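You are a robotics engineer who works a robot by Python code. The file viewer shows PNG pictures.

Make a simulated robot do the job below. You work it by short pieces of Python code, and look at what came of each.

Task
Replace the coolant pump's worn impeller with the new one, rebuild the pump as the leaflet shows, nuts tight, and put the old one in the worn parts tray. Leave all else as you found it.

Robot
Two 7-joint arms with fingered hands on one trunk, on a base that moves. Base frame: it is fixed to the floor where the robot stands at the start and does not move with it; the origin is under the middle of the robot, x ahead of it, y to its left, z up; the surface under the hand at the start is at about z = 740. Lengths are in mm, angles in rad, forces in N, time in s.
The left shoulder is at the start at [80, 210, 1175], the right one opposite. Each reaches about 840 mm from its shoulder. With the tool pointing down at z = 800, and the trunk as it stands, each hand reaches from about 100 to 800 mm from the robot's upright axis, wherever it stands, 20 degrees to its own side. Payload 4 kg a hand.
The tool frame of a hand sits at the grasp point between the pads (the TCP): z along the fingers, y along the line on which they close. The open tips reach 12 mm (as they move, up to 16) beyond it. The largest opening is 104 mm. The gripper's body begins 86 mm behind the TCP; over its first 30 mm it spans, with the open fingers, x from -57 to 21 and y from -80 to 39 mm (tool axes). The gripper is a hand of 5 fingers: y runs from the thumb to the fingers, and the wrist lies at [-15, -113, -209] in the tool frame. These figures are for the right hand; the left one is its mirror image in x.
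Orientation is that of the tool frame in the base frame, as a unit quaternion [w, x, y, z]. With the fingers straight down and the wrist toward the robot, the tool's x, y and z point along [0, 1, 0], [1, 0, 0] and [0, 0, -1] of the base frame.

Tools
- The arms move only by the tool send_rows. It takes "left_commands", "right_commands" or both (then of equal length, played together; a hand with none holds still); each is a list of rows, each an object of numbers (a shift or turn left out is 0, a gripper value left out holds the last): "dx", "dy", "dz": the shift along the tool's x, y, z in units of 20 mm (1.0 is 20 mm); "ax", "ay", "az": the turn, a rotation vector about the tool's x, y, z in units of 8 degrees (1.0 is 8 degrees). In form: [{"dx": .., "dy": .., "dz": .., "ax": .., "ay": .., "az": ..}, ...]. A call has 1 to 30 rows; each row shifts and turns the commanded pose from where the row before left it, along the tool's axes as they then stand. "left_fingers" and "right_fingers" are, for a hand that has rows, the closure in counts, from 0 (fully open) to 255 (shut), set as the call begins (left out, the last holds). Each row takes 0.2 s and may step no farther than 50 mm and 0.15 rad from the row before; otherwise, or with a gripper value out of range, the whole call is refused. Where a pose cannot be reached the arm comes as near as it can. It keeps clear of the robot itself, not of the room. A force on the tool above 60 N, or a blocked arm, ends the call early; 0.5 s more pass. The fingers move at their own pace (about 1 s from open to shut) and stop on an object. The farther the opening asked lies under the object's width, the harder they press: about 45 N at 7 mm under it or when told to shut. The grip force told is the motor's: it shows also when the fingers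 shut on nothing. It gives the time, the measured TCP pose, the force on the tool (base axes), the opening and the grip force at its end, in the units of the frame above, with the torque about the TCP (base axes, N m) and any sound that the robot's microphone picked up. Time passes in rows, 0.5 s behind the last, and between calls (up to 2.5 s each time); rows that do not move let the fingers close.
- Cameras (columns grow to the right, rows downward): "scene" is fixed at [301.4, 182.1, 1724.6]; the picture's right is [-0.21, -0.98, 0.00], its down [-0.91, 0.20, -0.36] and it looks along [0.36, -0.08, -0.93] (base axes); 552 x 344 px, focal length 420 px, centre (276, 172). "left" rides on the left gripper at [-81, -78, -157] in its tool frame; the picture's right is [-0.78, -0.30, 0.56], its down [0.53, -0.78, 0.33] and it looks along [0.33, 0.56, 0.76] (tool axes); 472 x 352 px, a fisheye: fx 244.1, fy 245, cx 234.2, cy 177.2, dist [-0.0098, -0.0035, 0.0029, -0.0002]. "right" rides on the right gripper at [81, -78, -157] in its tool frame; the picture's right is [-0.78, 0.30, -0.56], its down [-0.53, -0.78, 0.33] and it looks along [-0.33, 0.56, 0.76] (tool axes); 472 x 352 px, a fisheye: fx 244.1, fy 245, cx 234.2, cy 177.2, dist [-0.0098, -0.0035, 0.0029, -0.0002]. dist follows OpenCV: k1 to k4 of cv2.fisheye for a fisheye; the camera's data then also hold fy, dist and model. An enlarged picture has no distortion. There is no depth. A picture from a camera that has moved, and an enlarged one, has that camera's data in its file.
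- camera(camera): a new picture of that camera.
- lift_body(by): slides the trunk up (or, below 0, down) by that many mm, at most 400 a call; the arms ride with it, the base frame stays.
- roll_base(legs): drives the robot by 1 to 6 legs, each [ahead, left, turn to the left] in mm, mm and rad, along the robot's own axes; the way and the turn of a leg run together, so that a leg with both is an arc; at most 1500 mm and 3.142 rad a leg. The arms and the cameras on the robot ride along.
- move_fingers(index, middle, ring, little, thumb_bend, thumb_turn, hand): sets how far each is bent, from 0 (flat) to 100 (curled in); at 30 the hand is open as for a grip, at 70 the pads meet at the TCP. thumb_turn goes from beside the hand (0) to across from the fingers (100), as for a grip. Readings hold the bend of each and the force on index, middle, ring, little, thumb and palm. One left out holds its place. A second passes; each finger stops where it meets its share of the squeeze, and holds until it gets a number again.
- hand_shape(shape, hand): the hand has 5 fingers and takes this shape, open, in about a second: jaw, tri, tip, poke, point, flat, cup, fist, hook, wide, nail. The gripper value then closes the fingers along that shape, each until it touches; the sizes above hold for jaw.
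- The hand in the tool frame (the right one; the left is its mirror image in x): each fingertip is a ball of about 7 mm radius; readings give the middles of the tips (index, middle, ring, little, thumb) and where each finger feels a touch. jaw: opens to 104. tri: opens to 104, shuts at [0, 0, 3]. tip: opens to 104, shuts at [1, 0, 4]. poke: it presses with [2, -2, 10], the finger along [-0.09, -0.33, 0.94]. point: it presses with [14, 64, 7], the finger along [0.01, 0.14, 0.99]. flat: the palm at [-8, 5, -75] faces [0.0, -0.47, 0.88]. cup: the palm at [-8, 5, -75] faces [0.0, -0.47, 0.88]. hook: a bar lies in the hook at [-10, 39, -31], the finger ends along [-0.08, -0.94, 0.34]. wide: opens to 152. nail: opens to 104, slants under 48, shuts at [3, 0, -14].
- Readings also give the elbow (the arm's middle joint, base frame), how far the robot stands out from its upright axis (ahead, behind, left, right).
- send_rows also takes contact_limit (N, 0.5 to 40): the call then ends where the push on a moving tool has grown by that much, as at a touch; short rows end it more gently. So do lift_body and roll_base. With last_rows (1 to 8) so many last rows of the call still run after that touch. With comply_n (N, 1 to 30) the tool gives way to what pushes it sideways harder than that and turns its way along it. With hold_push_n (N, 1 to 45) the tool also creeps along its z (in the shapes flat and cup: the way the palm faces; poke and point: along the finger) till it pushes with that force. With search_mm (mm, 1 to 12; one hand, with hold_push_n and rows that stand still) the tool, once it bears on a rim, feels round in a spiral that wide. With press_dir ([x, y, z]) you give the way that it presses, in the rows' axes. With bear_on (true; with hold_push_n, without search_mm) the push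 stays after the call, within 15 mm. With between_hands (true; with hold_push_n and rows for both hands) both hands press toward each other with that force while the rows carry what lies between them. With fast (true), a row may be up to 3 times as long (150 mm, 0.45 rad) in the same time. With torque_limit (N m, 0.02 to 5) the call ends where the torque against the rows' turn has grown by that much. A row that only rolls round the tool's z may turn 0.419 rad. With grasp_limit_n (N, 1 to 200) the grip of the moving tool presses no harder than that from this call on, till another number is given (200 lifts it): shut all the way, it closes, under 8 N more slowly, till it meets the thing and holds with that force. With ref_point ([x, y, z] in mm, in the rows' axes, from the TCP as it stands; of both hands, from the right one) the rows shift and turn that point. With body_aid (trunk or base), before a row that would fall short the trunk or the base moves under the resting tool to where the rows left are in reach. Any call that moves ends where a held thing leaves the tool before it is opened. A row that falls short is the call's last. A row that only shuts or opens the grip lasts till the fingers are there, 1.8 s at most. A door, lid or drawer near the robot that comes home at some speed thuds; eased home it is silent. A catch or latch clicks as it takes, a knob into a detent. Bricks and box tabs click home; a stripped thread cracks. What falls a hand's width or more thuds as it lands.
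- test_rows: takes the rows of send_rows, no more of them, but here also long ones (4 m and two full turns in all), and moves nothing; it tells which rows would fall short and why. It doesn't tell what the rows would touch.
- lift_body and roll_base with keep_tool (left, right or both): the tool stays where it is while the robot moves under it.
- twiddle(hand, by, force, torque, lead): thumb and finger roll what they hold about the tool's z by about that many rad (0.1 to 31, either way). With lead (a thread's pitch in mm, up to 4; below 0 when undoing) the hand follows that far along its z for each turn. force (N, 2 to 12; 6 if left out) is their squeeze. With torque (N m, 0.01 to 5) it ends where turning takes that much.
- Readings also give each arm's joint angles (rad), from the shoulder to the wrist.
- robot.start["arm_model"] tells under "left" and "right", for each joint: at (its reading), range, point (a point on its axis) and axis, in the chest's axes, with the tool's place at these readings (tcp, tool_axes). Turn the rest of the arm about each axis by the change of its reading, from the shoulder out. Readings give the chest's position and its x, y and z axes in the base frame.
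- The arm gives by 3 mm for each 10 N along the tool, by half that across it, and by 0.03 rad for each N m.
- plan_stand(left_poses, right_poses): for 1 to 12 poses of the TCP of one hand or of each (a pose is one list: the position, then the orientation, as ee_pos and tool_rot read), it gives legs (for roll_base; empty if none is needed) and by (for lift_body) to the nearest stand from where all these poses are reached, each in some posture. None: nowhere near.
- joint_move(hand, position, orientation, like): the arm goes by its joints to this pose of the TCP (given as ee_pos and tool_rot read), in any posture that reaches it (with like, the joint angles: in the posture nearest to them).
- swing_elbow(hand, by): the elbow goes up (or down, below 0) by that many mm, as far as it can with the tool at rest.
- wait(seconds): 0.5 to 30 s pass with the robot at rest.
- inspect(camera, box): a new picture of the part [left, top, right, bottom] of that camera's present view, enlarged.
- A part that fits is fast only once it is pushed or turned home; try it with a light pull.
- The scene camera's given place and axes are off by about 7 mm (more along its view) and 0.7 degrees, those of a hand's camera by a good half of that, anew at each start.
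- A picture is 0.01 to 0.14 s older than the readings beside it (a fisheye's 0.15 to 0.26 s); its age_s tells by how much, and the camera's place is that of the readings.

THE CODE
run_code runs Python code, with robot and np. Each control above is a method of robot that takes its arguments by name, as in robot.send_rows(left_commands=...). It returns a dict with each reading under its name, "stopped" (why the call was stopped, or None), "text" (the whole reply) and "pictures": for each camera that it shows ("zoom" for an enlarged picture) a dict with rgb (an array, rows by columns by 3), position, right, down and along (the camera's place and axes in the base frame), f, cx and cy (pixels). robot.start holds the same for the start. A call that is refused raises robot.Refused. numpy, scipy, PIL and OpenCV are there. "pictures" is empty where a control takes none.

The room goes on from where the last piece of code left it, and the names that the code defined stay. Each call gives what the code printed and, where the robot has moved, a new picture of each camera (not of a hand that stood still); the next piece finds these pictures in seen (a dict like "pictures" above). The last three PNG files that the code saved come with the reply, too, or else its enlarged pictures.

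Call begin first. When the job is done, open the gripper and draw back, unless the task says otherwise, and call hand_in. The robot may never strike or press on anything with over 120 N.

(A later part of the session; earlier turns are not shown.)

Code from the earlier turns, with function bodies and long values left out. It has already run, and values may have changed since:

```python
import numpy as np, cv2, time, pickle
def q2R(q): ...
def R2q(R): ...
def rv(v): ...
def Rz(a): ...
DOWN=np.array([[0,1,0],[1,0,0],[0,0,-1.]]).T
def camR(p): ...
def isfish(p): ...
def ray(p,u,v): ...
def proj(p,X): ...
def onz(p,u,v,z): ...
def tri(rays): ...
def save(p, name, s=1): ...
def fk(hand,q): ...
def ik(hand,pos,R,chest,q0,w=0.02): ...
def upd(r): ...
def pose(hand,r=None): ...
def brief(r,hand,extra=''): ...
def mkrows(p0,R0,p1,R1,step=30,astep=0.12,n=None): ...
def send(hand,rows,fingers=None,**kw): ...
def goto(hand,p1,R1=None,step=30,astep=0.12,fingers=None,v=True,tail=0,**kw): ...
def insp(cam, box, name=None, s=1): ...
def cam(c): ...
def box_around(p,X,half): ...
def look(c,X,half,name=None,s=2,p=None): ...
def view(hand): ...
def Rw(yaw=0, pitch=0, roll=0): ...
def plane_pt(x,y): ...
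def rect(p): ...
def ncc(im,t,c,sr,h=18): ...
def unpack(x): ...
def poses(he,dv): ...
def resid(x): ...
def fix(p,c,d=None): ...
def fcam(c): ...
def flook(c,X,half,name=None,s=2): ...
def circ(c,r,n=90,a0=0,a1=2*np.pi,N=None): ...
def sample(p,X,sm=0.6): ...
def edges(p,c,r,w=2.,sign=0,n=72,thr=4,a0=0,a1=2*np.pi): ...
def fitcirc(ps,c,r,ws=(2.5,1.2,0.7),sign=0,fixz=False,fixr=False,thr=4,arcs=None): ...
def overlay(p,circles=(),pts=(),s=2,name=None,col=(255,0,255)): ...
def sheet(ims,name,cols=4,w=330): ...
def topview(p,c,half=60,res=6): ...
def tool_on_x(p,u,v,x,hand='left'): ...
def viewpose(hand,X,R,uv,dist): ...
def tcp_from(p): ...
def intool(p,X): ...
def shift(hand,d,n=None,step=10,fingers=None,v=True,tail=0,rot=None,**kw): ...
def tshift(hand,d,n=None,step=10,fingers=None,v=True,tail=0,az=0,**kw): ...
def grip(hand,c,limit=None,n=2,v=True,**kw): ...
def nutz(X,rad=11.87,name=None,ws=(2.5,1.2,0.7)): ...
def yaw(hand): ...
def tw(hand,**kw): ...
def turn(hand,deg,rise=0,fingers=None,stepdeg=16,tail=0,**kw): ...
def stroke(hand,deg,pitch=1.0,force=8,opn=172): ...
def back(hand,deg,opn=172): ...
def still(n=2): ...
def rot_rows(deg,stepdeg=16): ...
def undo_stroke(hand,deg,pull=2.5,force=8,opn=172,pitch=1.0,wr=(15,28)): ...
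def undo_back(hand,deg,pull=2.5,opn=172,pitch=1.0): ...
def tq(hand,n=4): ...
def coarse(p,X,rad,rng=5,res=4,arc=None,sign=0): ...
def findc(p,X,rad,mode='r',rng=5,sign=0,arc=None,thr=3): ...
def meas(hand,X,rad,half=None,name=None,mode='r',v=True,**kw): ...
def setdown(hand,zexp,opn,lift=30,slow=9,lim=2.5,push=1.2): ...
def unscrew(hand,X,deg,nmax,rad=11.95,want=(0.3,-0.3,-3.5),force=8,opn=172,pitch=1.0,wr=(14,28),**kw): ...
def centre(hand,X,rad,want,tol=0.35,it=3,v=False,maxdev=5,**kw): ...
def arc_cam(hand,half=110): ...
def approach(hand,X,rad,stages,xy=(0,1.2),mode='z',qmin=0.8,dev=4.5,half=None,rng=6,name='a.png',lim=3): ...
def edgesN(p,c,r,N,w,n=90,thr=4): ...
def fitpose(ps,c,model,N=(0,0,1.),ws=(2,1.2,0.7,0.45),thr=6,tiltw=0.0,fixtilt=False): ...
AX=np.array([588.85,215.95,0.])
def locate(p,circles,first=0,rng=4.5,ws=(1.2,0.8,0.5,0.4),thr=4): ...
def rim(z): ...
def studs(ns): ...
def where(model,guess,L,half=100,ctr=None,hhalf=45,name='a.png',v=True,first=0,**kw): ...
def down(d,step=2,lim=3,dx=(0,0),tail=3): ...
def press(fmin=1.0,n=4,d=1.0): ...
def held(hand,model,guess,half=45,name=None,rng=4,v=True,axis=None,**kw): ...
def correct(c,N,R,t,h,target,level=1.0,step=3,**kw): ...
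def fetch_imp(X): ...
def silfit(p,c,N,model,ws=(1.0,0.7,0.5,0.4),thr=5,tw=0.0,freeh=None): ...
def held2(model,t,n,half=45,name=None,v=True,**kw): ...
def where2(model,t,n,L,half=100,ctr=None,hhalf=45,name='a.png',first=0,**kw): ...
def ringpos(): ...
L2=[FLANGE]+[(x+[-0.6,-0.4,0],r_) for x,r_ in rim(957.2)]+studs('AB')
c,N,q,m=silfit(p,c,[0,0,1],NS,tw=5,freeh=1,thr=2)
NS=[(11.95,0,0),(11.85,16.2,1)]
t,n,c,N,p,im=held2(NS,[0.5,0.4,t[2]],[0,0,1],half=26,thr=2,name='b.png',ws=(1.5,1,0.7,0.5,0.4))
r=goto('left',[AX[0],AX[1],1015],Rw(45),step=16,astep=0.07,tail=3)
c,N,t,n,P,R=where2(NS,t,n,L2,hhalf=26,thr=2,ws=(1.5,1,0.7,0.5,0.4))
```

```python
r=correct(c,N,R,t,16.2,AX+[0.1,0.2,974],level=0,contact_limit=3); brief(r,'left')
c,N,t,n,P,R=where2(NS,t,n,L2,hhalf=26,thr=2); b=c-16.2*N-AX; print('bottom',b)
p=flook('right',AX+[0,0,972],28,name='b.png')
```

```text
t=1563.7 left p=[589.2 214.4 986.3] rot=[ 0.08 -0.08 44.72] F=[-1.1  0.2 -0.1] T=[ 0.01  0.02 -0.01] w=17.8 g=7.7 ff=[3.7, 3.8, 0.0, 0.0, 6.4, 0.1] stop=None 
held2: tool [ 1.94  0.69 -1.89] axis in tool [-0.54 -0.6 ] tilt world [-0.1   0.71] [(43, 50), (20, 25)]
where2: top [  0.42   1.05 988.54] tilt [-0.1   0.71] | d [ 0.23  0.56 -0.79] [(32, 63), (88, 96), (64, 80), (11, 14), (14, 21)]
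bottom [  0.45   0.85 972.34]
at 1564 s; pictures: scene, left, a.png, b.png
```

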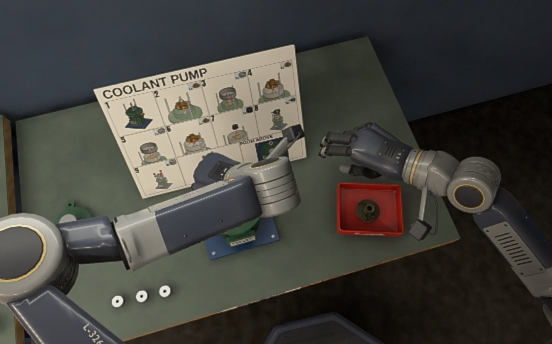

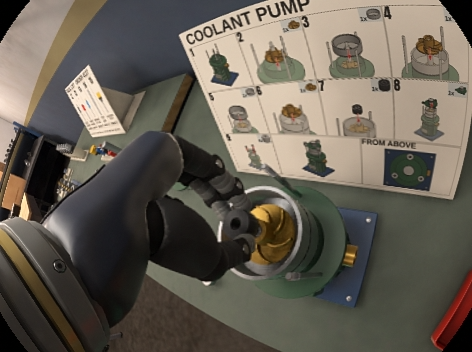

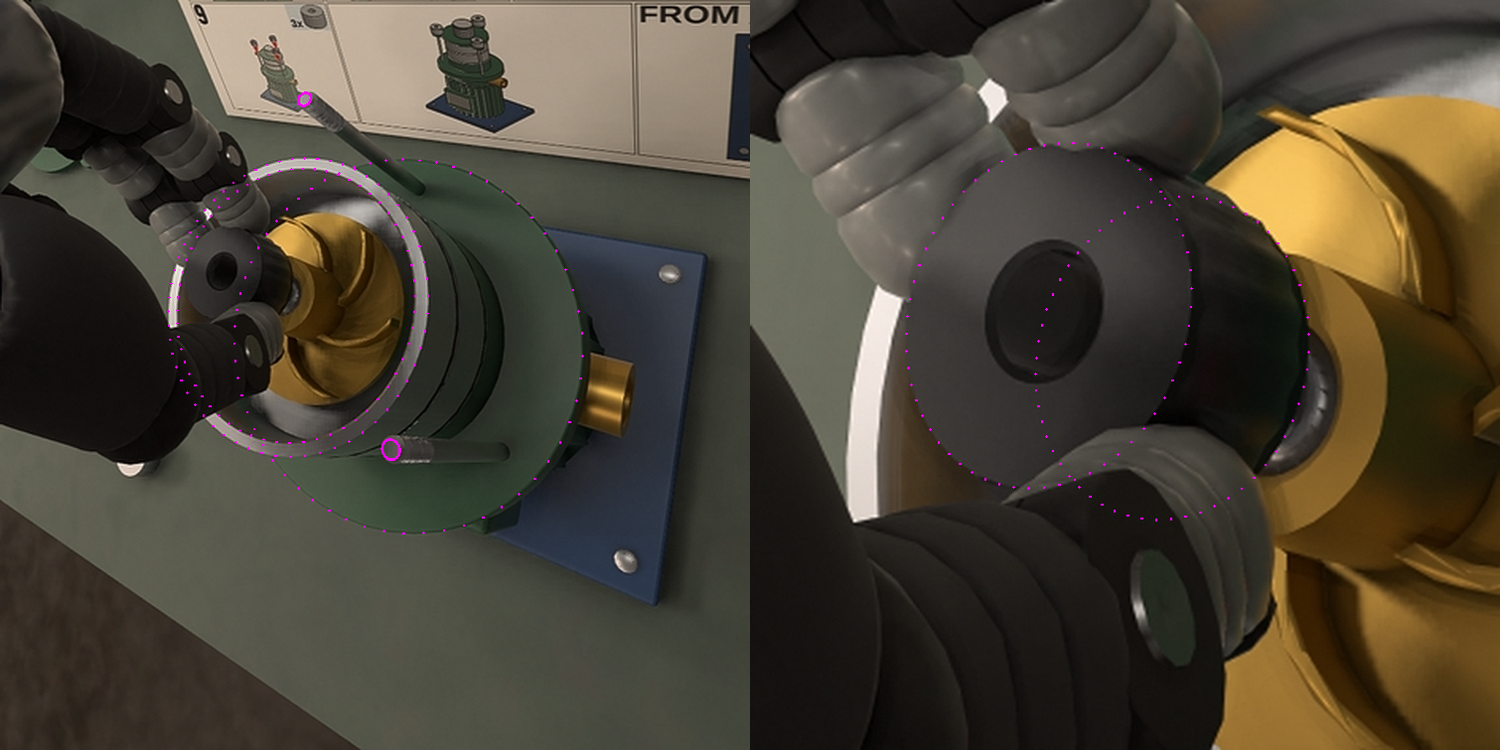

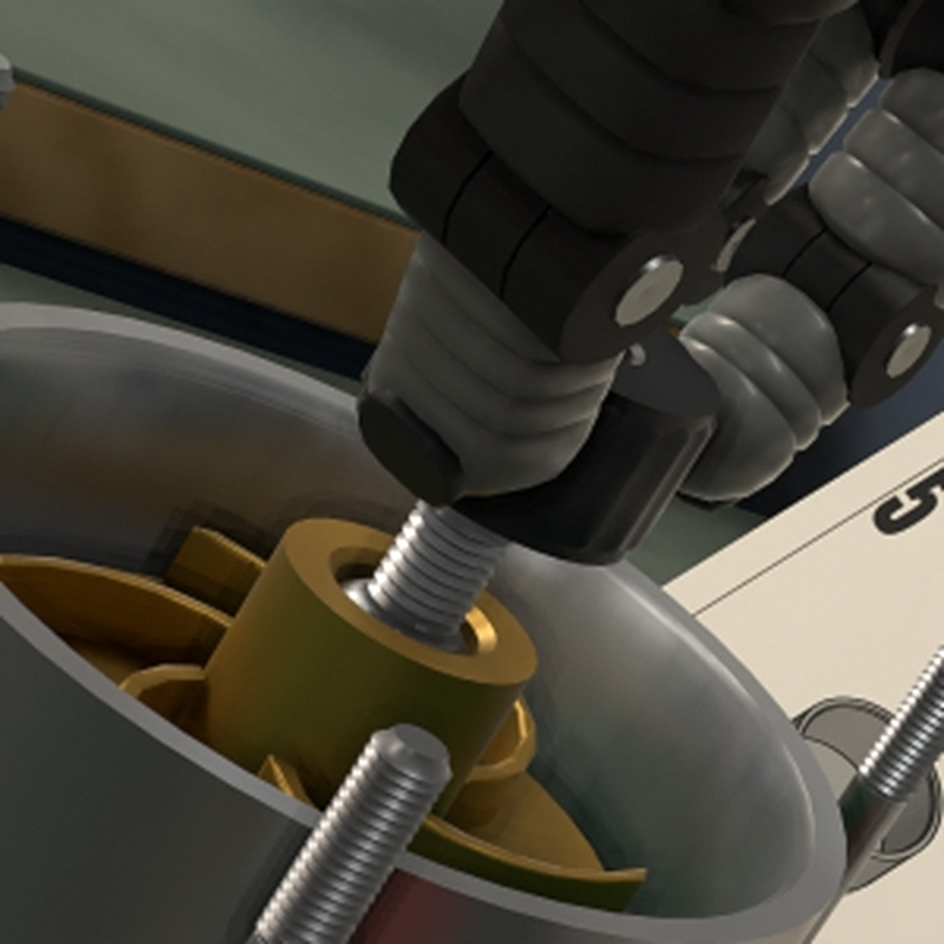

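```python
r=shift('left',[-0.4,-0.6,-1.5],tail=3,v=False); print(r['left_mean force'],pose('left')[0])
for i in range(9):
    r=shift('left',[0,0,-1.2],tail=3,v=False); f=r['left_mean force']; print(f,pose('left')[0],r['left_width'])
    if f[2]>1.0: break
c,N,t,n,P,R=where2(NS,t,n,L2,hhalf=26,thr=2); b=c-16.2*N-AX; print('bottom',b)
p=flook('right',AX+[0,0,970],28,name='b.png')
```

```text
[-0.15, -0.54, -0.45] [589.7 215.8 984.6]
[-0.01, 0.13, -0.72] [590.1 214.8 983.6] 17.8
[-0.17, 0.0, -0.67] [589.6 215.2 982.4] 17.8
[0.19, 0.21, -0.54] [588.9 213.8 980.8] 17.8
[0.49, 1.01, -0.08] [588.2 213.6 979.6] 17.9
[0.64, 0.73, -0.22] [589.8 214.2 979.3] 17.9
[0.12, 0.72, -0.96] [588.6 214.5 979. ] 16.6
[-0.26, 0.37, 0.31] [588.7 214.6 978.7] 16.3
[1.05, 1.39, 3.15] [588.9 215.2 976.8] 17.5
held2: tool [ 1.9   1.04 -2.33] axis in tool [-0.11 -0.46] tilt world [-0.02  0.3 ] [(46, 49), (22, 25)]
where2: top [  0.19   0.58 979.5 ] tilt [-0.02  0.3 ] | d [-1.24 -0.04 -0.  ] [(39, 62), (75, 83), (45, 69), (15, 17), (16, 21)]
bottom [  0.2   0.5 963.3]
at 1572 s; pictures: scene, left, a.png, b.png
```

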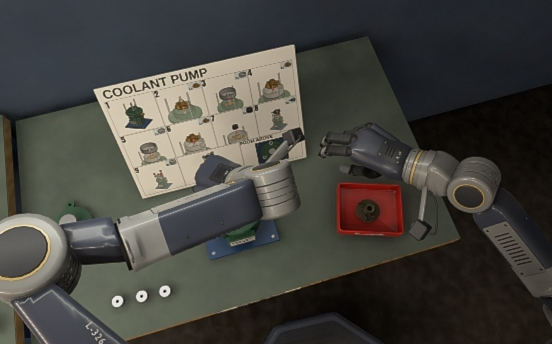

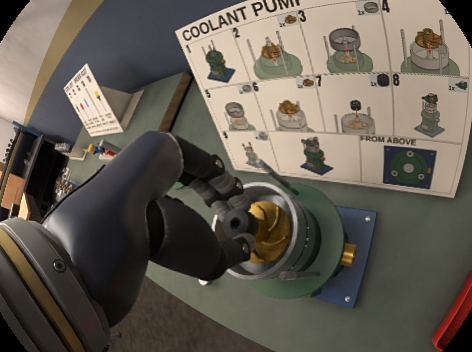

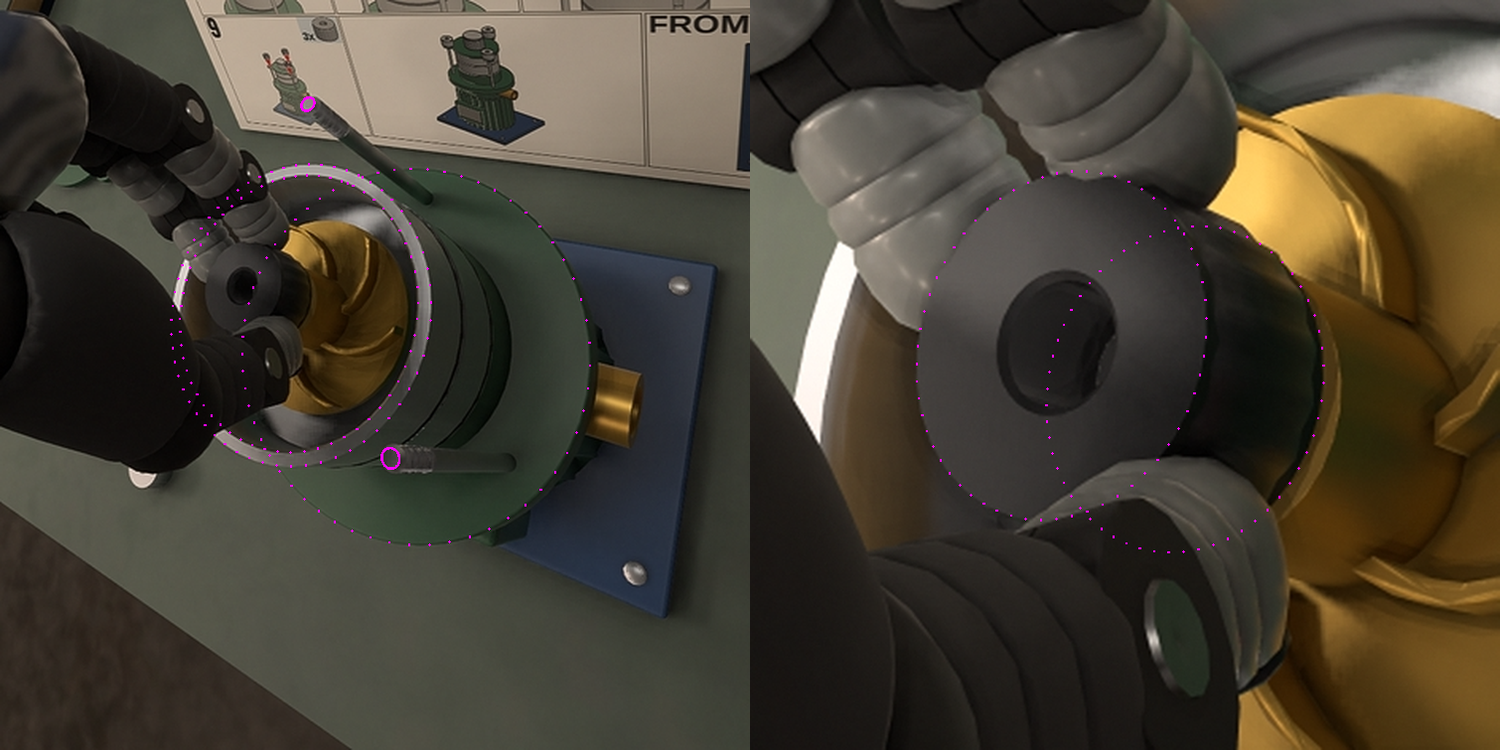

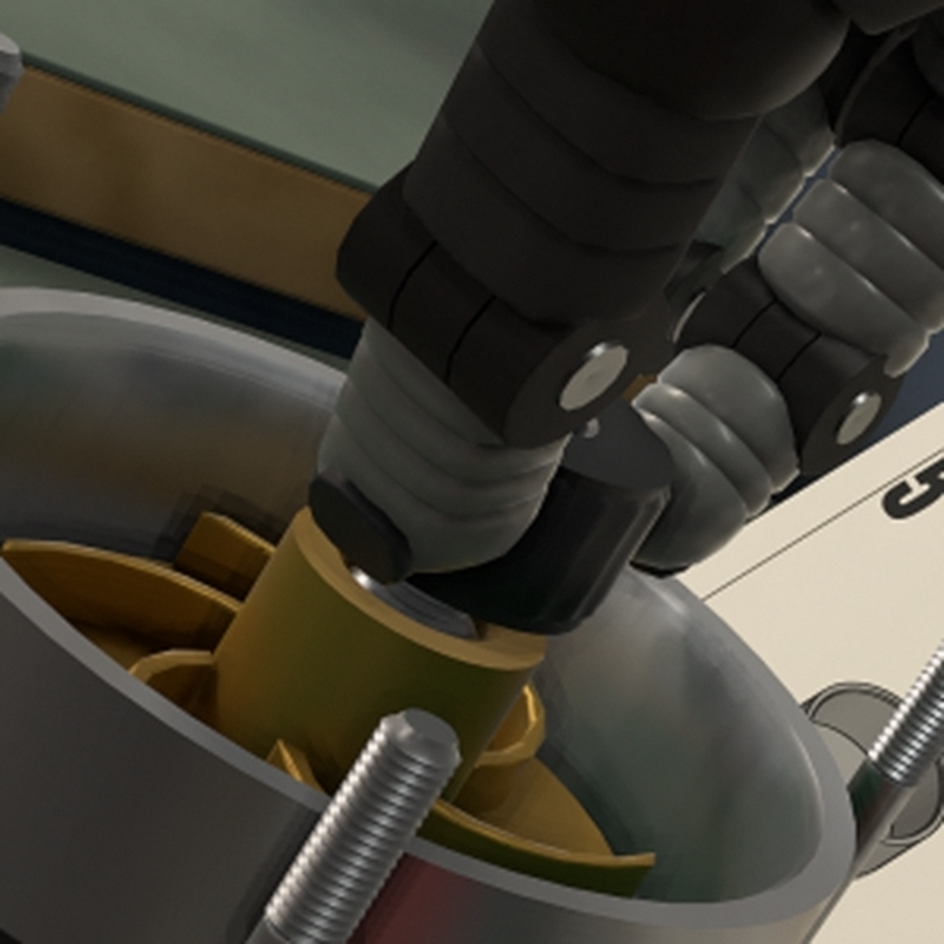

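```python
def stroke(deg,t=None,pitch=1.0,tl=None,tail=3,extra=0.0):
    n=int(np.ceil(abs(deg)/8)); rows=[dict(az=deg/n/8,dz=(pitch*deg/360+extra)/n/20) for i in range(n)]+still(tail)
    kw={}
    if t is not None: kw['ref_point']=[float(t[0]),float(t[1]),0.]
    if tl: kw['torque_limit']=tl
    r=send('left',rows,**kw)
    print(f"stroke {deg}: yaw {yaw('left'):.1f} F",r.get('left_mean force',r['left_wrist_force']),'T',r['left_torque'],'w',r['left_width'],r['stopped'],r.get('sound',''))
    return r
r=stroke(95,t,1.25,tl=0.12)
print([k for k in r.keys()])
print(r['text'][-700:])
c,N,t,n,P,R=where2(NS,t,n,L2,hhalf=26,thr=2); b=c-16.2*N-AX; print('bottom',b)
p=flook('right',AX+[0,0,970],28,name='b.png')
```

```text
stroke 95: yaw -49.9 F [3.78, -1.44, 2.46] T [-0.04, 0.01, 0.02] w 16.5 None 
['stopped', 'text', 'time_s', 'left_ee_pos', 'left_tool_rot', 'left_wrist_force', 'left_mean force', 'left_torque', 'left_width', 'left_grip_force', 'left_shape', 'left_bend', 'left_finger forces', 'left_fingertips', 'left_touch', 'left_joint angles', 'left_elbow', 'right_ee_pos', 'right_tool_rot', 'right_wrist_force', 'right_mean force', 'right_torque', 'right_width', 'right_grip_force', 'right_shape', 'right_bend', 'right_finger forces', 'right_fingertips', 'right_joint angles', 'right_elbow', "left joints allow a turn about the tool's z of", 'trunk travel left (down, up)', 'robot x, y, heading', 'stands out', 'chest position', 'chest axes', 'pictures']
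ight_width: 37.2
right_grip_force: 0.1
right_shape: tri
right_bend: [55.0, 56.0, 95.0, 96.0, 55.0, 100.0]
right_finger forces: [0.0, 0.1, 0.0, 0.0, 0.0, 0.0]
right_fingertips: [[8.6, 25.6, 4.4], [-8.8, 24.7, 3.7], [-24.6, -7.5, -55.4], [-36.8, -7.7, -62.2], [-0.2, -27.2, 2.7]]
right_joint angles: [1.215, 0.663, -1.484, 1.969, 1.171, -0.744, -0.457]
right_elbow: [231.4, -319.0, 1003.6]
left joints allow a turn about the tool's z of: [2.793, 0.0]
trunk travel left (down, up): [-617.0, 223.0]
robot x, y, heading: [102.8, 64.5, 0.011]
stands out: [547.0, 270.0, 534.0, 463.0]
chest position: [107.7, 69.8, 1240.5]
chest axes: [[1.0, 0.0064, -0.0026], [-0.0064, 1.0, 0.0002], [0.0026, -0.0002, 1.0]]
held2: tool [ 2.24  1.51 -2.39] axis in tool [-0.59 -0.28] tilt world [ 0.19 -0.05] [(48, 54), (20, 26)]
where2: top [  0.97  -0.08 978.91] tilt [ 0.19 -0.05] | d [ 1.45 -1.09 -0.06] [(46, 62), (78, 83), (63, 79), (0, 0), (18, 29)]
bottom [  0.92  -0.07 962.71]
at 1575 s; pictures: scene, left, a.png, b.png
```

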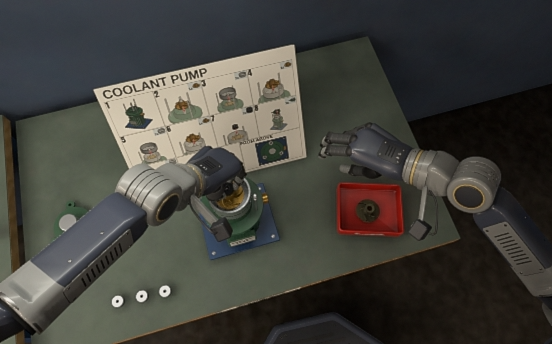

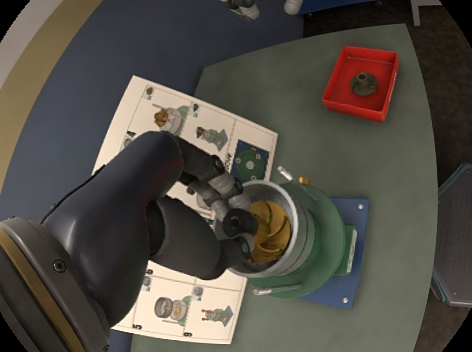

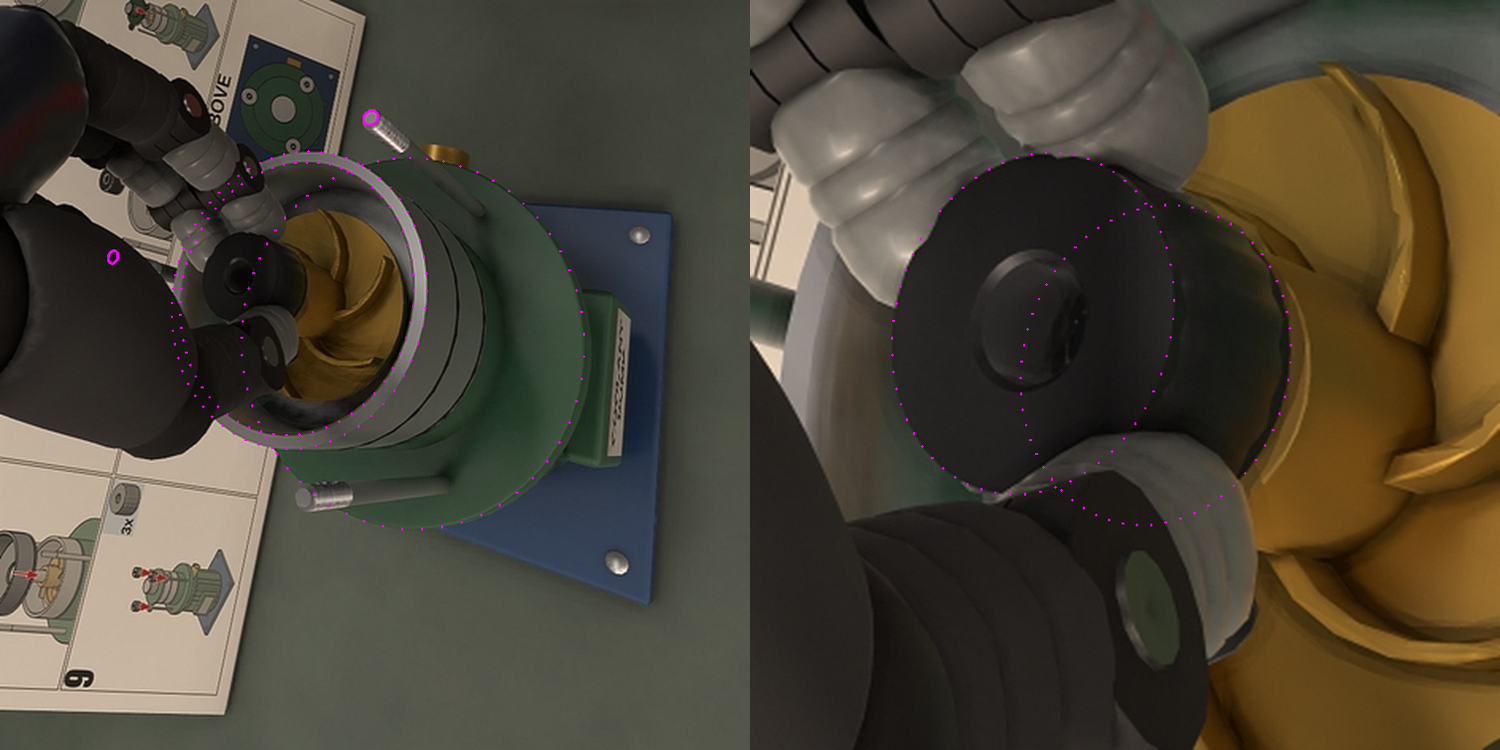

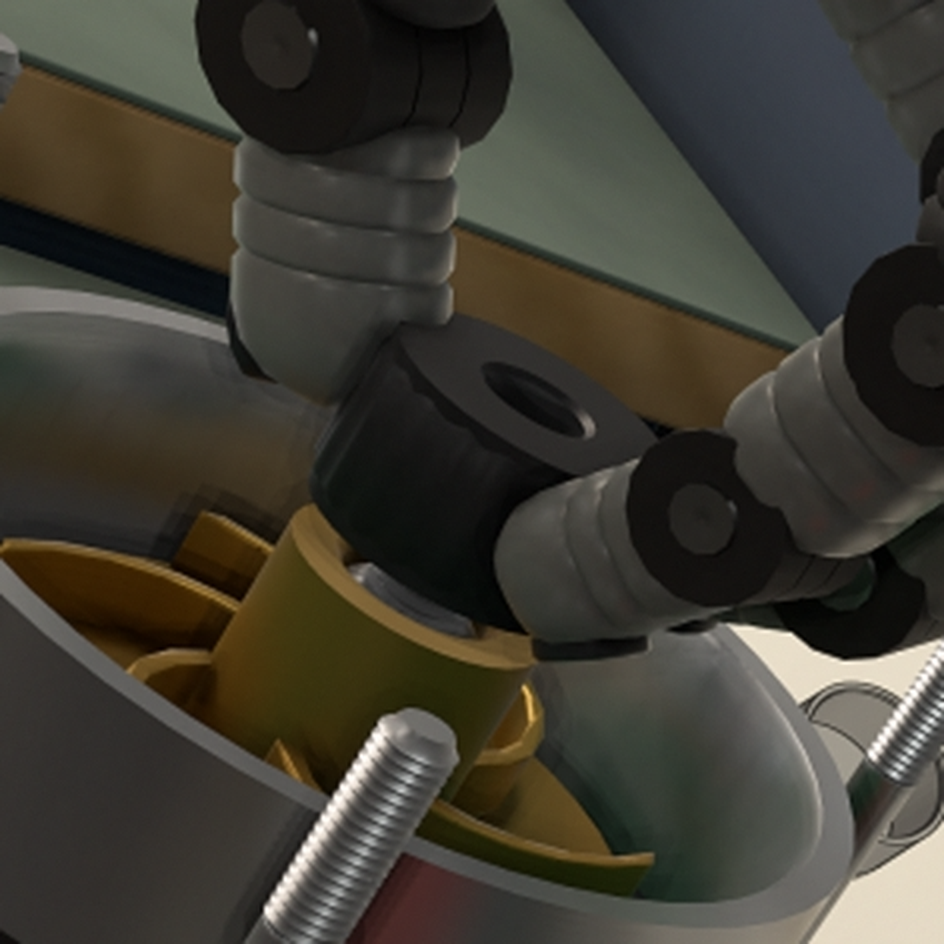

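```python
def nutfind(X,model,half=26,thr=2,name=None,rad=11.95):
    for k in range(3):
        p=flook('left',X,half); c,r1,q,m=findc(p,X,rad,'z',rng=3.5)
        c2,N,q2,mm=silfit(p,c,[0,0,1],model,tw=5,thr=thr,ws=(0.8,0.6,0.45))
        if q>0.6 and abs(r1-rad)<0.45 and np.linalg.norm(c[:2]-X[:2])<4.5: break
    else:
        overlay(p,[(c,r1)],name='bad.png'); raise Exception(f'bad fit {q} {c} {r1}')
    if name: overlay(p,[(c2,rad),(c2-[0,0,model[1][1]],model[1][0])],name=name)
    ok=q2[0][0]>25 and np.linalg.norm(c2-c)<3.5
    if not ok: c2=c
    return c2,intool(p,c2),ok
def cycle(X,model,deg,pitch,want=(0.4,0.1,-2.6),opn=160,force=10,tl=0.12,back=None,tol=0.9,**kw):
    grip('left',opn,v=False,n=1)
    b=deg if back is None else back
    if b:
        r=send('left',rot_rows(b,20)+still(2))
        if r['stopped']: raise Exception(r['stopped'])
    for i in range(3):
        c,t,ok=nutfind(X,model,**kw); e=t-np.array(want)
        if np.abs(e).max()<tol or i==2: break
        r=tshift('left',e,v=False,tail=2)
    r=grip('left',255,limit=force,v=False,n=2); w=r['left_width']
    print('  nut',c,'in tool',t,ok,'w',w,'F',r.get('left_mean force'),end=' | ')
    if not 12<w<26: raise Exception(f'width {w}')
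    return stroke(deg,None,pitch,tl=tl)
XS=AX+[0,0,979.]
tot=95
for k in range(3):
    r=cycle(XS,NS,95,1.25); tot+=95; XS[2]-=0.33
    if r['stopped']: break
p=flook('right',AX+[0,0,970],28,name='b.png')
```

```text
nut [588.88 216.89 979.5 ] in tool [ 0.19  0.13 -2.15] True w 15.0 F [0.1, 0.15, 0.17] | stroke 95: yaw -50.1 F [1.31, -1.41, -0.26] T [-0.02, -0.03, 0.04] w 15.1 None 
  nut [588.52 217.23 978.29] in tool [-0.24  0.04 -1.79] True w 16.3 F [-0.12, 0.1, 0.21] | stroke 95: yaw -50.2 F [4.52, -0.03, -0.15] T [-0.01, -0.04, 0.06] w 15.3 None 
  nut [588.35 215.89 979.22] in tool [ 0.14  0.3  -3.07] True w 14.1 F [-0.06, 0.51, 0.01] | stroke 95: yaw -50.0 F [2.25, -1.35, -0.2] T [-0.03, -0.05, -0.02] w 14.1 None
at 1604 s; pictures: scene, b.png
```

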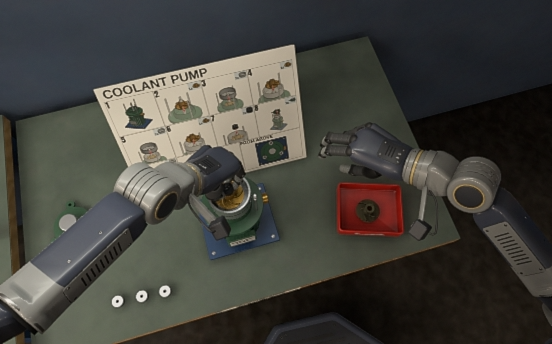

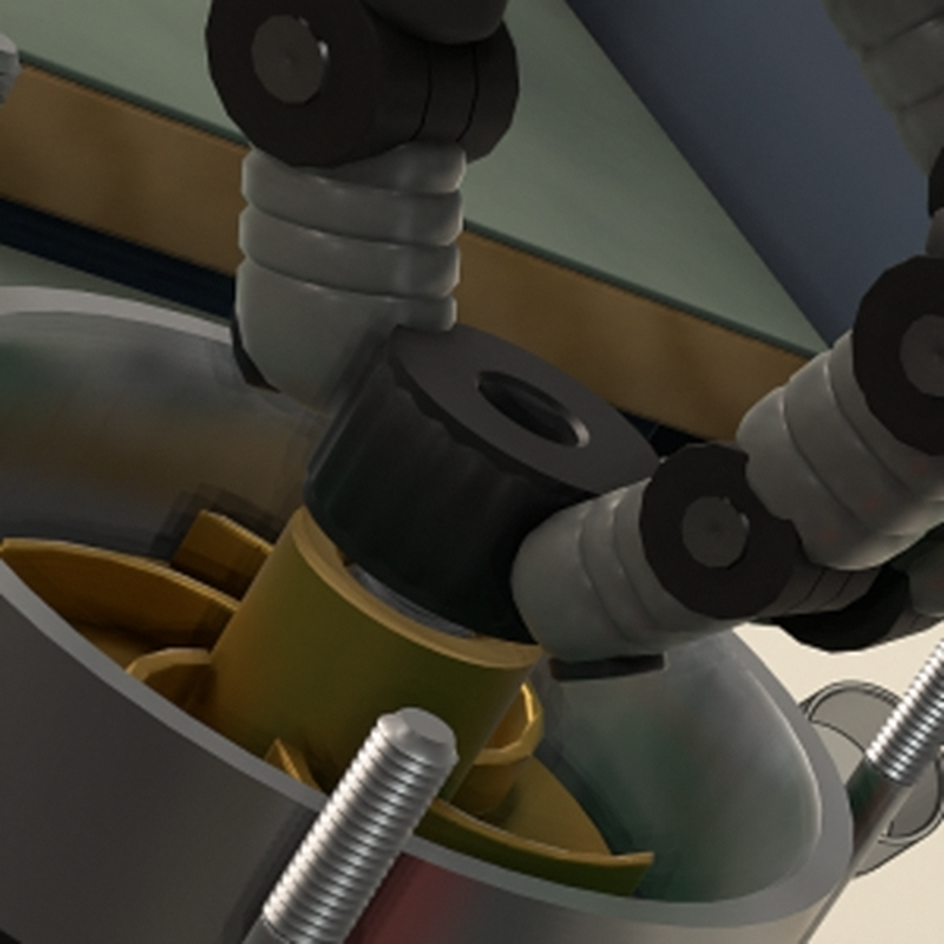

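```python
ims=[flook('right',AX+[0,0,968],22)['rgb']]
for k in range(7):
    r=cycle(XS,NS,95,1.25); tot+=95; XS[2]-=0.33
    ims.append(flook('right',AX+[0,0,968],22)['rgb'])
    if r['stopped']: break
print(tot/360)
sheet(ims,'a.png',4,370)
```

```text
nut [586.99 218.29 979.  ] in tool [ 0.26 -0.19 -1.96] True w 14.7 F [-0.14, 0.16, 0.27] | stroke 95: yaw -50.4 F [2.89, 0.19, -0.09] T [0.02, -0.06, 0.03] w 14.5 None 
  nut [587.15 217.25 977.82] in tool [-0.15 -0.37 -2.64] True w 15.3 F [0.31, 0.26, 0.27] | stroke 95: yaw -50.5 F [1.26, -2.17, 0.44] T [-0.01, -0.01, 0.04] w 14.8 None 
  nut [588.43 216.88 978.58] in tool [ 0.07  0.08 -1.89] True w 17.9 F [-0.01, 0.13, 0.09] | stroke 95: yaw -50.4 F [3.68, -0.06, 0.2] T [-0.01, -0.05, 0.04] w 15.9 None 
  nut [589.62 216.31 977.96] in tool [ 0.27  0.12 -3.25] True w 14.1 F [0.22, 0.64, 0.32] | stroke 95: yaw -50.1 F [0.53, -1.76, 0.1] T [0.0, 0.02, 0.03] w 12.9 None 
  nut [588.65 216.3  976.29] in tool [ 0.17 -0.08 -1.86] True w 11.0 F [0.39, 0.39, 0.12] | Traceback (most recent call last):
  File "code136", line 4, in <module>
    r=cycle(XS,NS,95,1.25); tot+=95; XS[2]-=0.33
  File "code135", line 25, in cycle
    if not 12<w<26: raise Exception(f'width {w}')
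                    ^^^^^^^^^^^^^^^^^^^^^^^^^^^^^
Exception: width 11.0
at 1645 s; pictures: scene, left, 2118_zoom.png, 2122_zoom.png, 2126_zoom.png
```

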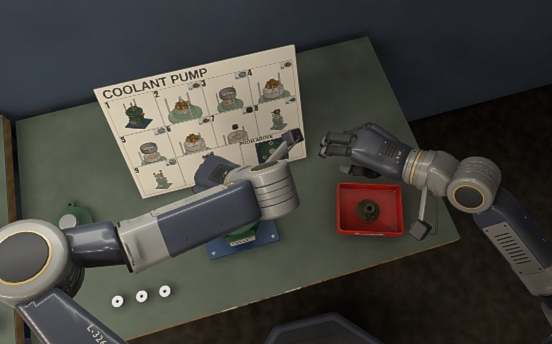

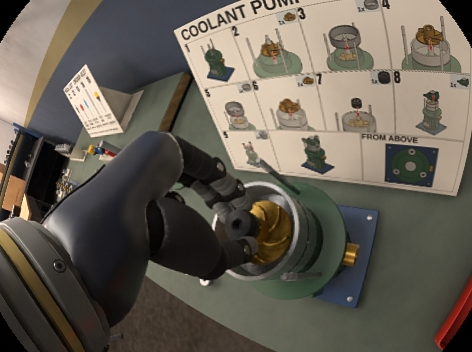

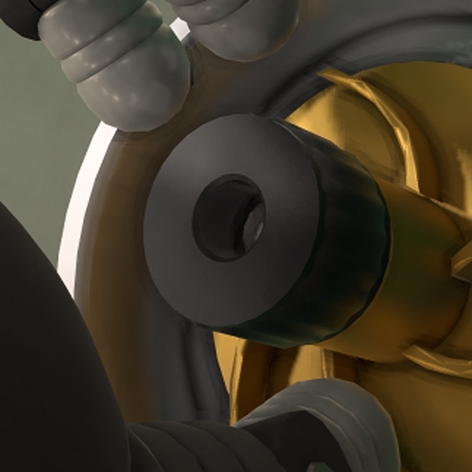

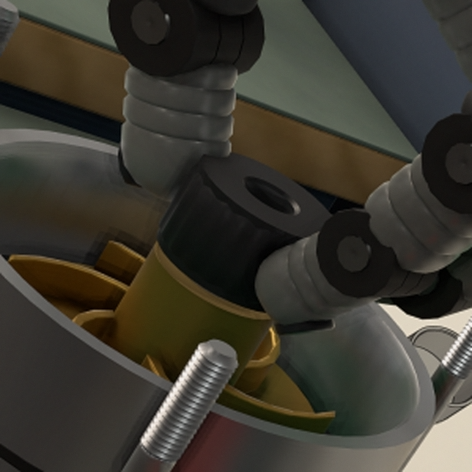

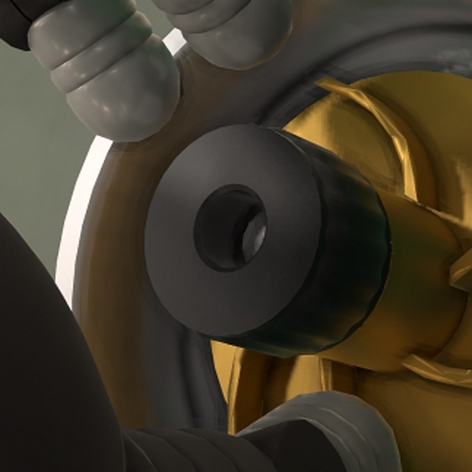

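```python
r=upd(robot.wait(seconds=0.5)); print(r['left_width'],r['left_finger forces'],r.get('left_touch'),r['left_fingertips'],r['left_mean force'])
ims.append(flook('left',XS,30)['rgb'])
sheet(ims,'a.png',3,480); print(tot/360)
```

```text
11.1 [6.2, 2.4, 0.1, 0.0, 7.0, 0.0] [[-8.0, 7.3, 5.2], [6.0, 8.2, 2.9], None, None, [-0.9, -11.9, 3.2]] [[-9.0, 12.8, 6.0], [9.0, 13.5, 4.5], [25.3, -6.4, -61.6], [35.9, -7.4, -66.9], [0.8, -18.1, 3.3]] [1.16, 0.58, 1.1]
2.111111111111111
at 1645 s; pictures: scene, a.png
```

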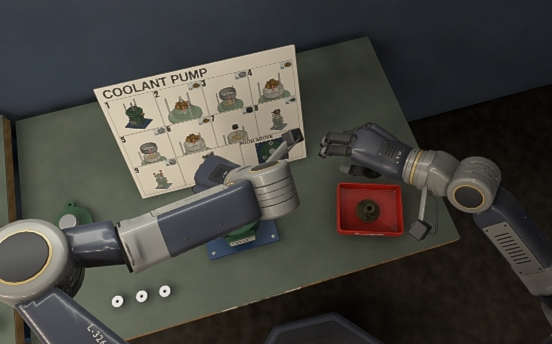

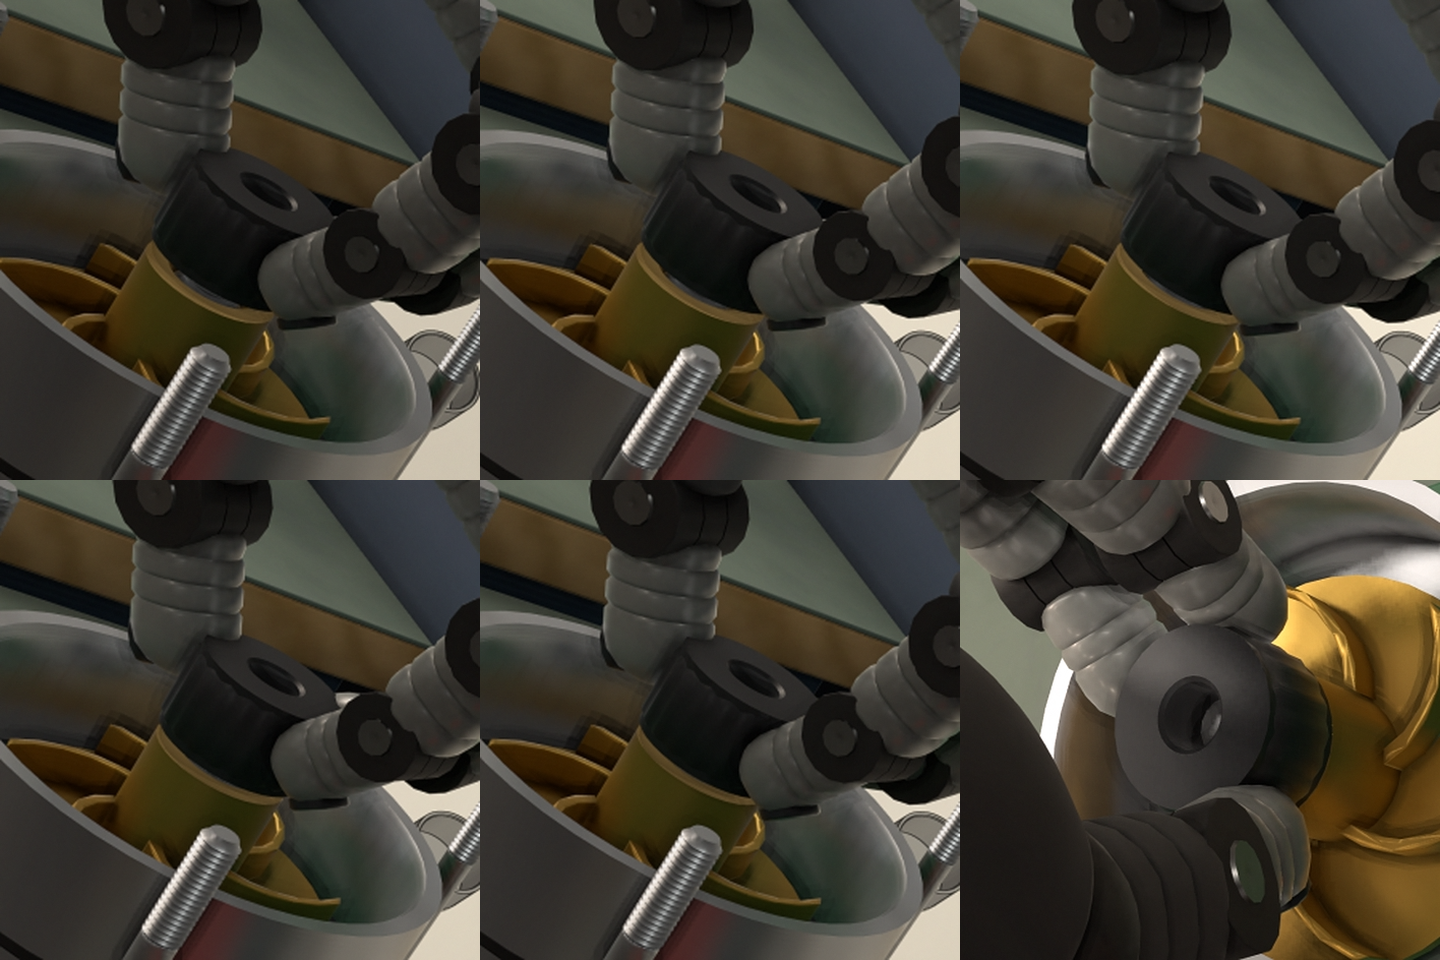

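```python
def cycle(X,model,deg,pitch,want=(0.4,0.1,-2.6),opn=160,force=10,tl=0.12,back=None,tol=0.9,**kw):
    grip('left',opn,v=False,n=1)
    b=deg if back is None else back
    if b:
        r=send('left',rot_rows(b,20)+still(2))
        if r['stopped']: raise Exception(r['stopped'])
    for i in range(3):
        c,t,ok=nutfind(X,model,**kw); e=t-np.array(want)
        if np.abs(e).max()<tol or i==2: break
        r=tshift('left',e,v=False,tail=2)
    r=grip('left',255,limit=force,v=False,n=2); w=r['left_width']
    print('  nut',c,'in tool',t,ok,'w',w,'F',r.get('left_mean force'),end=' | ')
    if not 8<w<26: raise Exception(f'width {w}')
    return stroke(deg,None,pitch,tl=tl)
r=stroke(95,None,1.25,tl=0.12); tot+=95; XS[2]-=0.33
ims=[flook('right',AX+[0,0,968],22)['rgb']]
for k in range(7):
    if r['stopped']: break
    r=cycle(XS,NS,95,1.25); tot+=95; XS[2]-=0.33
    ims.append(flook('right',AX+[0,0,968],22)['rgb'])
print(tot/360,XS)
sheet(ims,'a.png',4,370)
```

```text
stroke 95: yaw -50.3 F [0.73, -1.8, 0.95] T [-0.02, -0.07, 0.06] w 11.6 None 
  nut [588.33 214.86 977.8 ] in tool [ 0.75  0.35 -1.78] True w 14.6 F [0.04, -0.11, 0.09] | stroke 95: yaw -50.5 F [-2.82, -1.26, 0.44] T [0.0, 0.03, -0.03] w 13.7 None 
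  nut [587.46 217.39 975.85] in tool [ 0.8  -0.6  -2.48] True w 18.0 F [-0.01, 0.16, 0.18] | stroke 95: yaw -50.5 F [2.6, -2.0, 0.44] T [-0.04, -0.01, 0.03] w 15.0 None 
  nut [587.66 218.3  976.64] in tool [ 0.7   0.37 -2.43] True w 14.5 F [-0.06, 0.45, 0.27] | stroke 95: yaw -50.6 F [3.2, -2.02, 0.27] T [-0.02, -0.02, 0.03] w 14.8 None 
  nut [587.36 215.84 975.78] in tool [ 0.21  0.03 -2.07] True w 12.7 F [0.09, 0.4, 0.05] | stroke 95: yaw -50.6 F [2.03, -1.85, -0.37] T [-0.03, -0.02, 0.01] w 13.7 None 
  nut [588.79 216.26 974.87] in tool [ 0.12  0.08 -3.14] True w 13.4 F [0.18, 0.09, 0.13] | stroke 95: yaw -50.7 F [3.85, -1.11, 0.41] T [-0.01, -0.04, 0.02] w 11.4 None 
  nut [587.07 216.97 974.84] in tool [ 1.03  0.4  -2.57] True w 15.5 F [0.36, 0.2, 0.32] | stroke 95: yaw -50.7 F [2.83, 1.05, 0.06] T [-0.06, -0.01, 0.02] w 16.1 None 
  nut [587.29 217.29 976.33] in tool [ 0.54  0.42 -2.95] True w 16.5 F [-0.12, -0.01, 0.17] | stroke 95: yaw -50.5 F [4.14, 1.16, 0.05] T [0.02, 0.01, 0.09] w 15.2 None 
4.222222222222222 [588.85 215.95 974.05]
at 1713 s; pictures: scene, left, a.png
```

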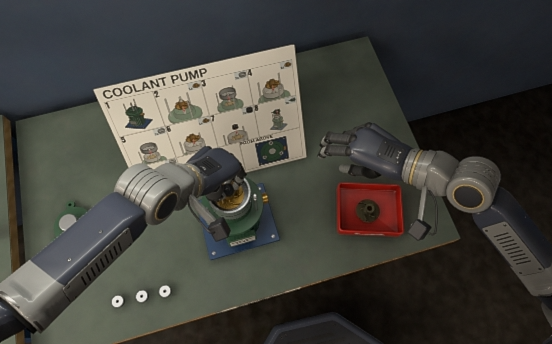

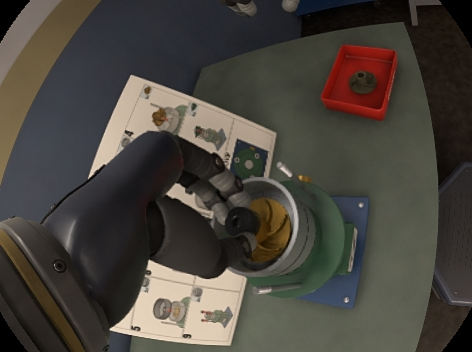

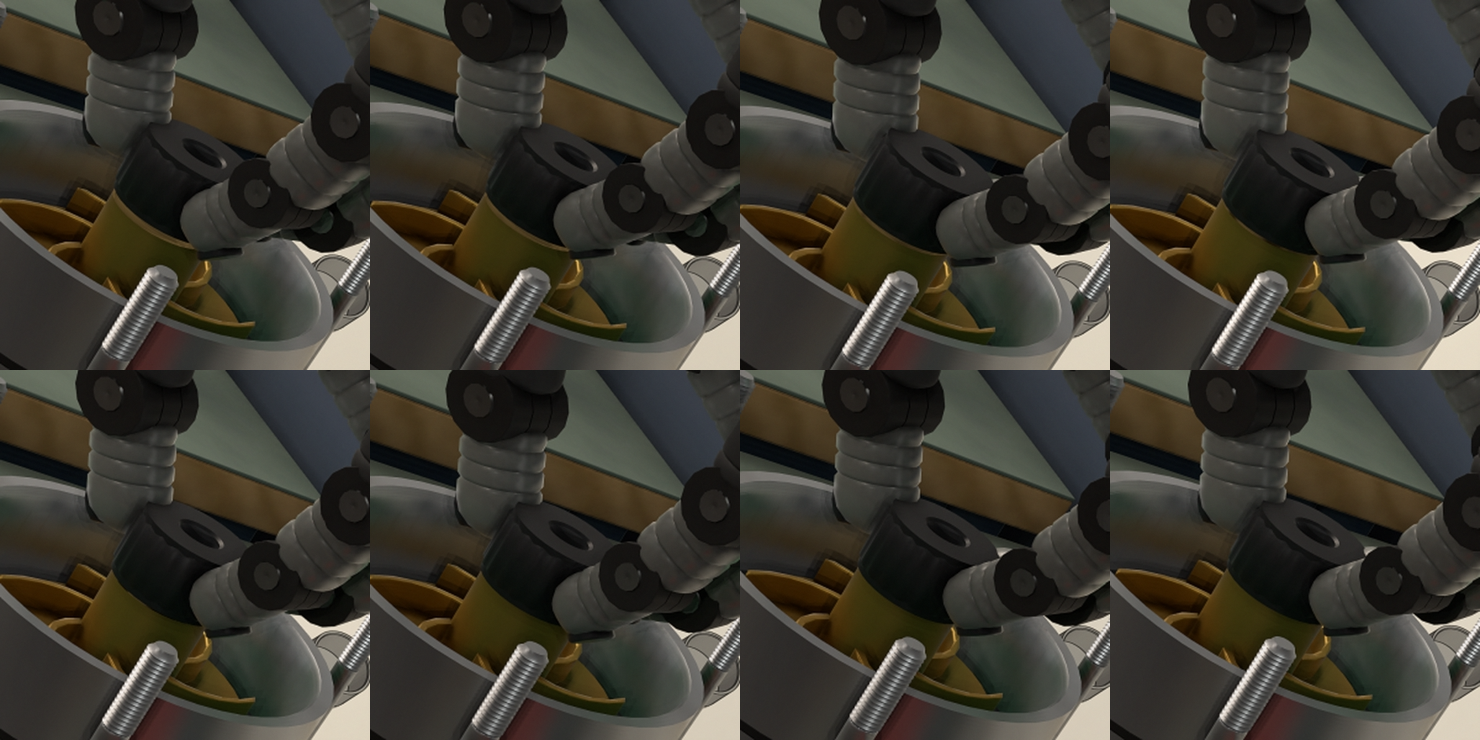

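```python
print('held torque',tq('left',6))
def regrip(X,model,back,want=(0.4,0.1,-3.0),opn=160,force=10,tol=0.9,**kw):
    grip('left',opn,v=False,n=1)
    if back:
        r=send('left',rot_rows(back,20)+still(2))
        if r['stopped']: raise Exception(r['stopped'])
    for i in range(3):
        c,t,ok=nutfind(X,model,**kw); e=t-np.array(want)
        if np.abs(e).max()<tol or i==2: break
        r=tshift('left',e,v=False,tail=2)
    r=grip('left',255,limit=force,v=False,n=3)
    print('  nut',c,'in tool',t,ok,'w',r['left_width'],'F',r.get('left_mean force'),r['left_finger forces'])
    if not 8<r['left_width']<26: raise Exception('width')
    return c,t
XS[2]=975.0
c,t=regrip(XS,NS,95,name='a.png')
print('zero',tq('left',4))
for k in range(6):
    r=stroke(15,None,1.25,tl=0.15,tail=2); T=tq('left',4); print('   T',T,r['left_finger forces']); tot+=15
    if r['stopped'] or T>0.13: break
p=flook('right',AX+[0,0,968],22,name='b.png')
```

```text
held torque 0.087
  nut [588.51 216.71 974.38] in tool [ 0.66  0.37 -3.03] True w 15.3 F [-0.11, 0.31, 0.29] [5.0, 4.2, 0.1, 0.0, 8.7, 0.0]
zero -0.013
stroke 15: yaw 29.3 F [-0.84, 0.31, 0.12] T [0.02, 0.0, 0.1] w 15.0 None 
   T 0.08 [5.0, 6.7, 0.1, 0.1, 8.9, 0.0]
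stroke 15: yaw 14.8 F [-0.24, 1.06, -0.05] T [0.07, -0.03, 0.1] w 15.0 None 
   T 0.135 [6.5, 10.0, 0.0, 0.1, 8.3, 0.1]
at 1731 s; pictures: scene, left, a.png, b.png
```

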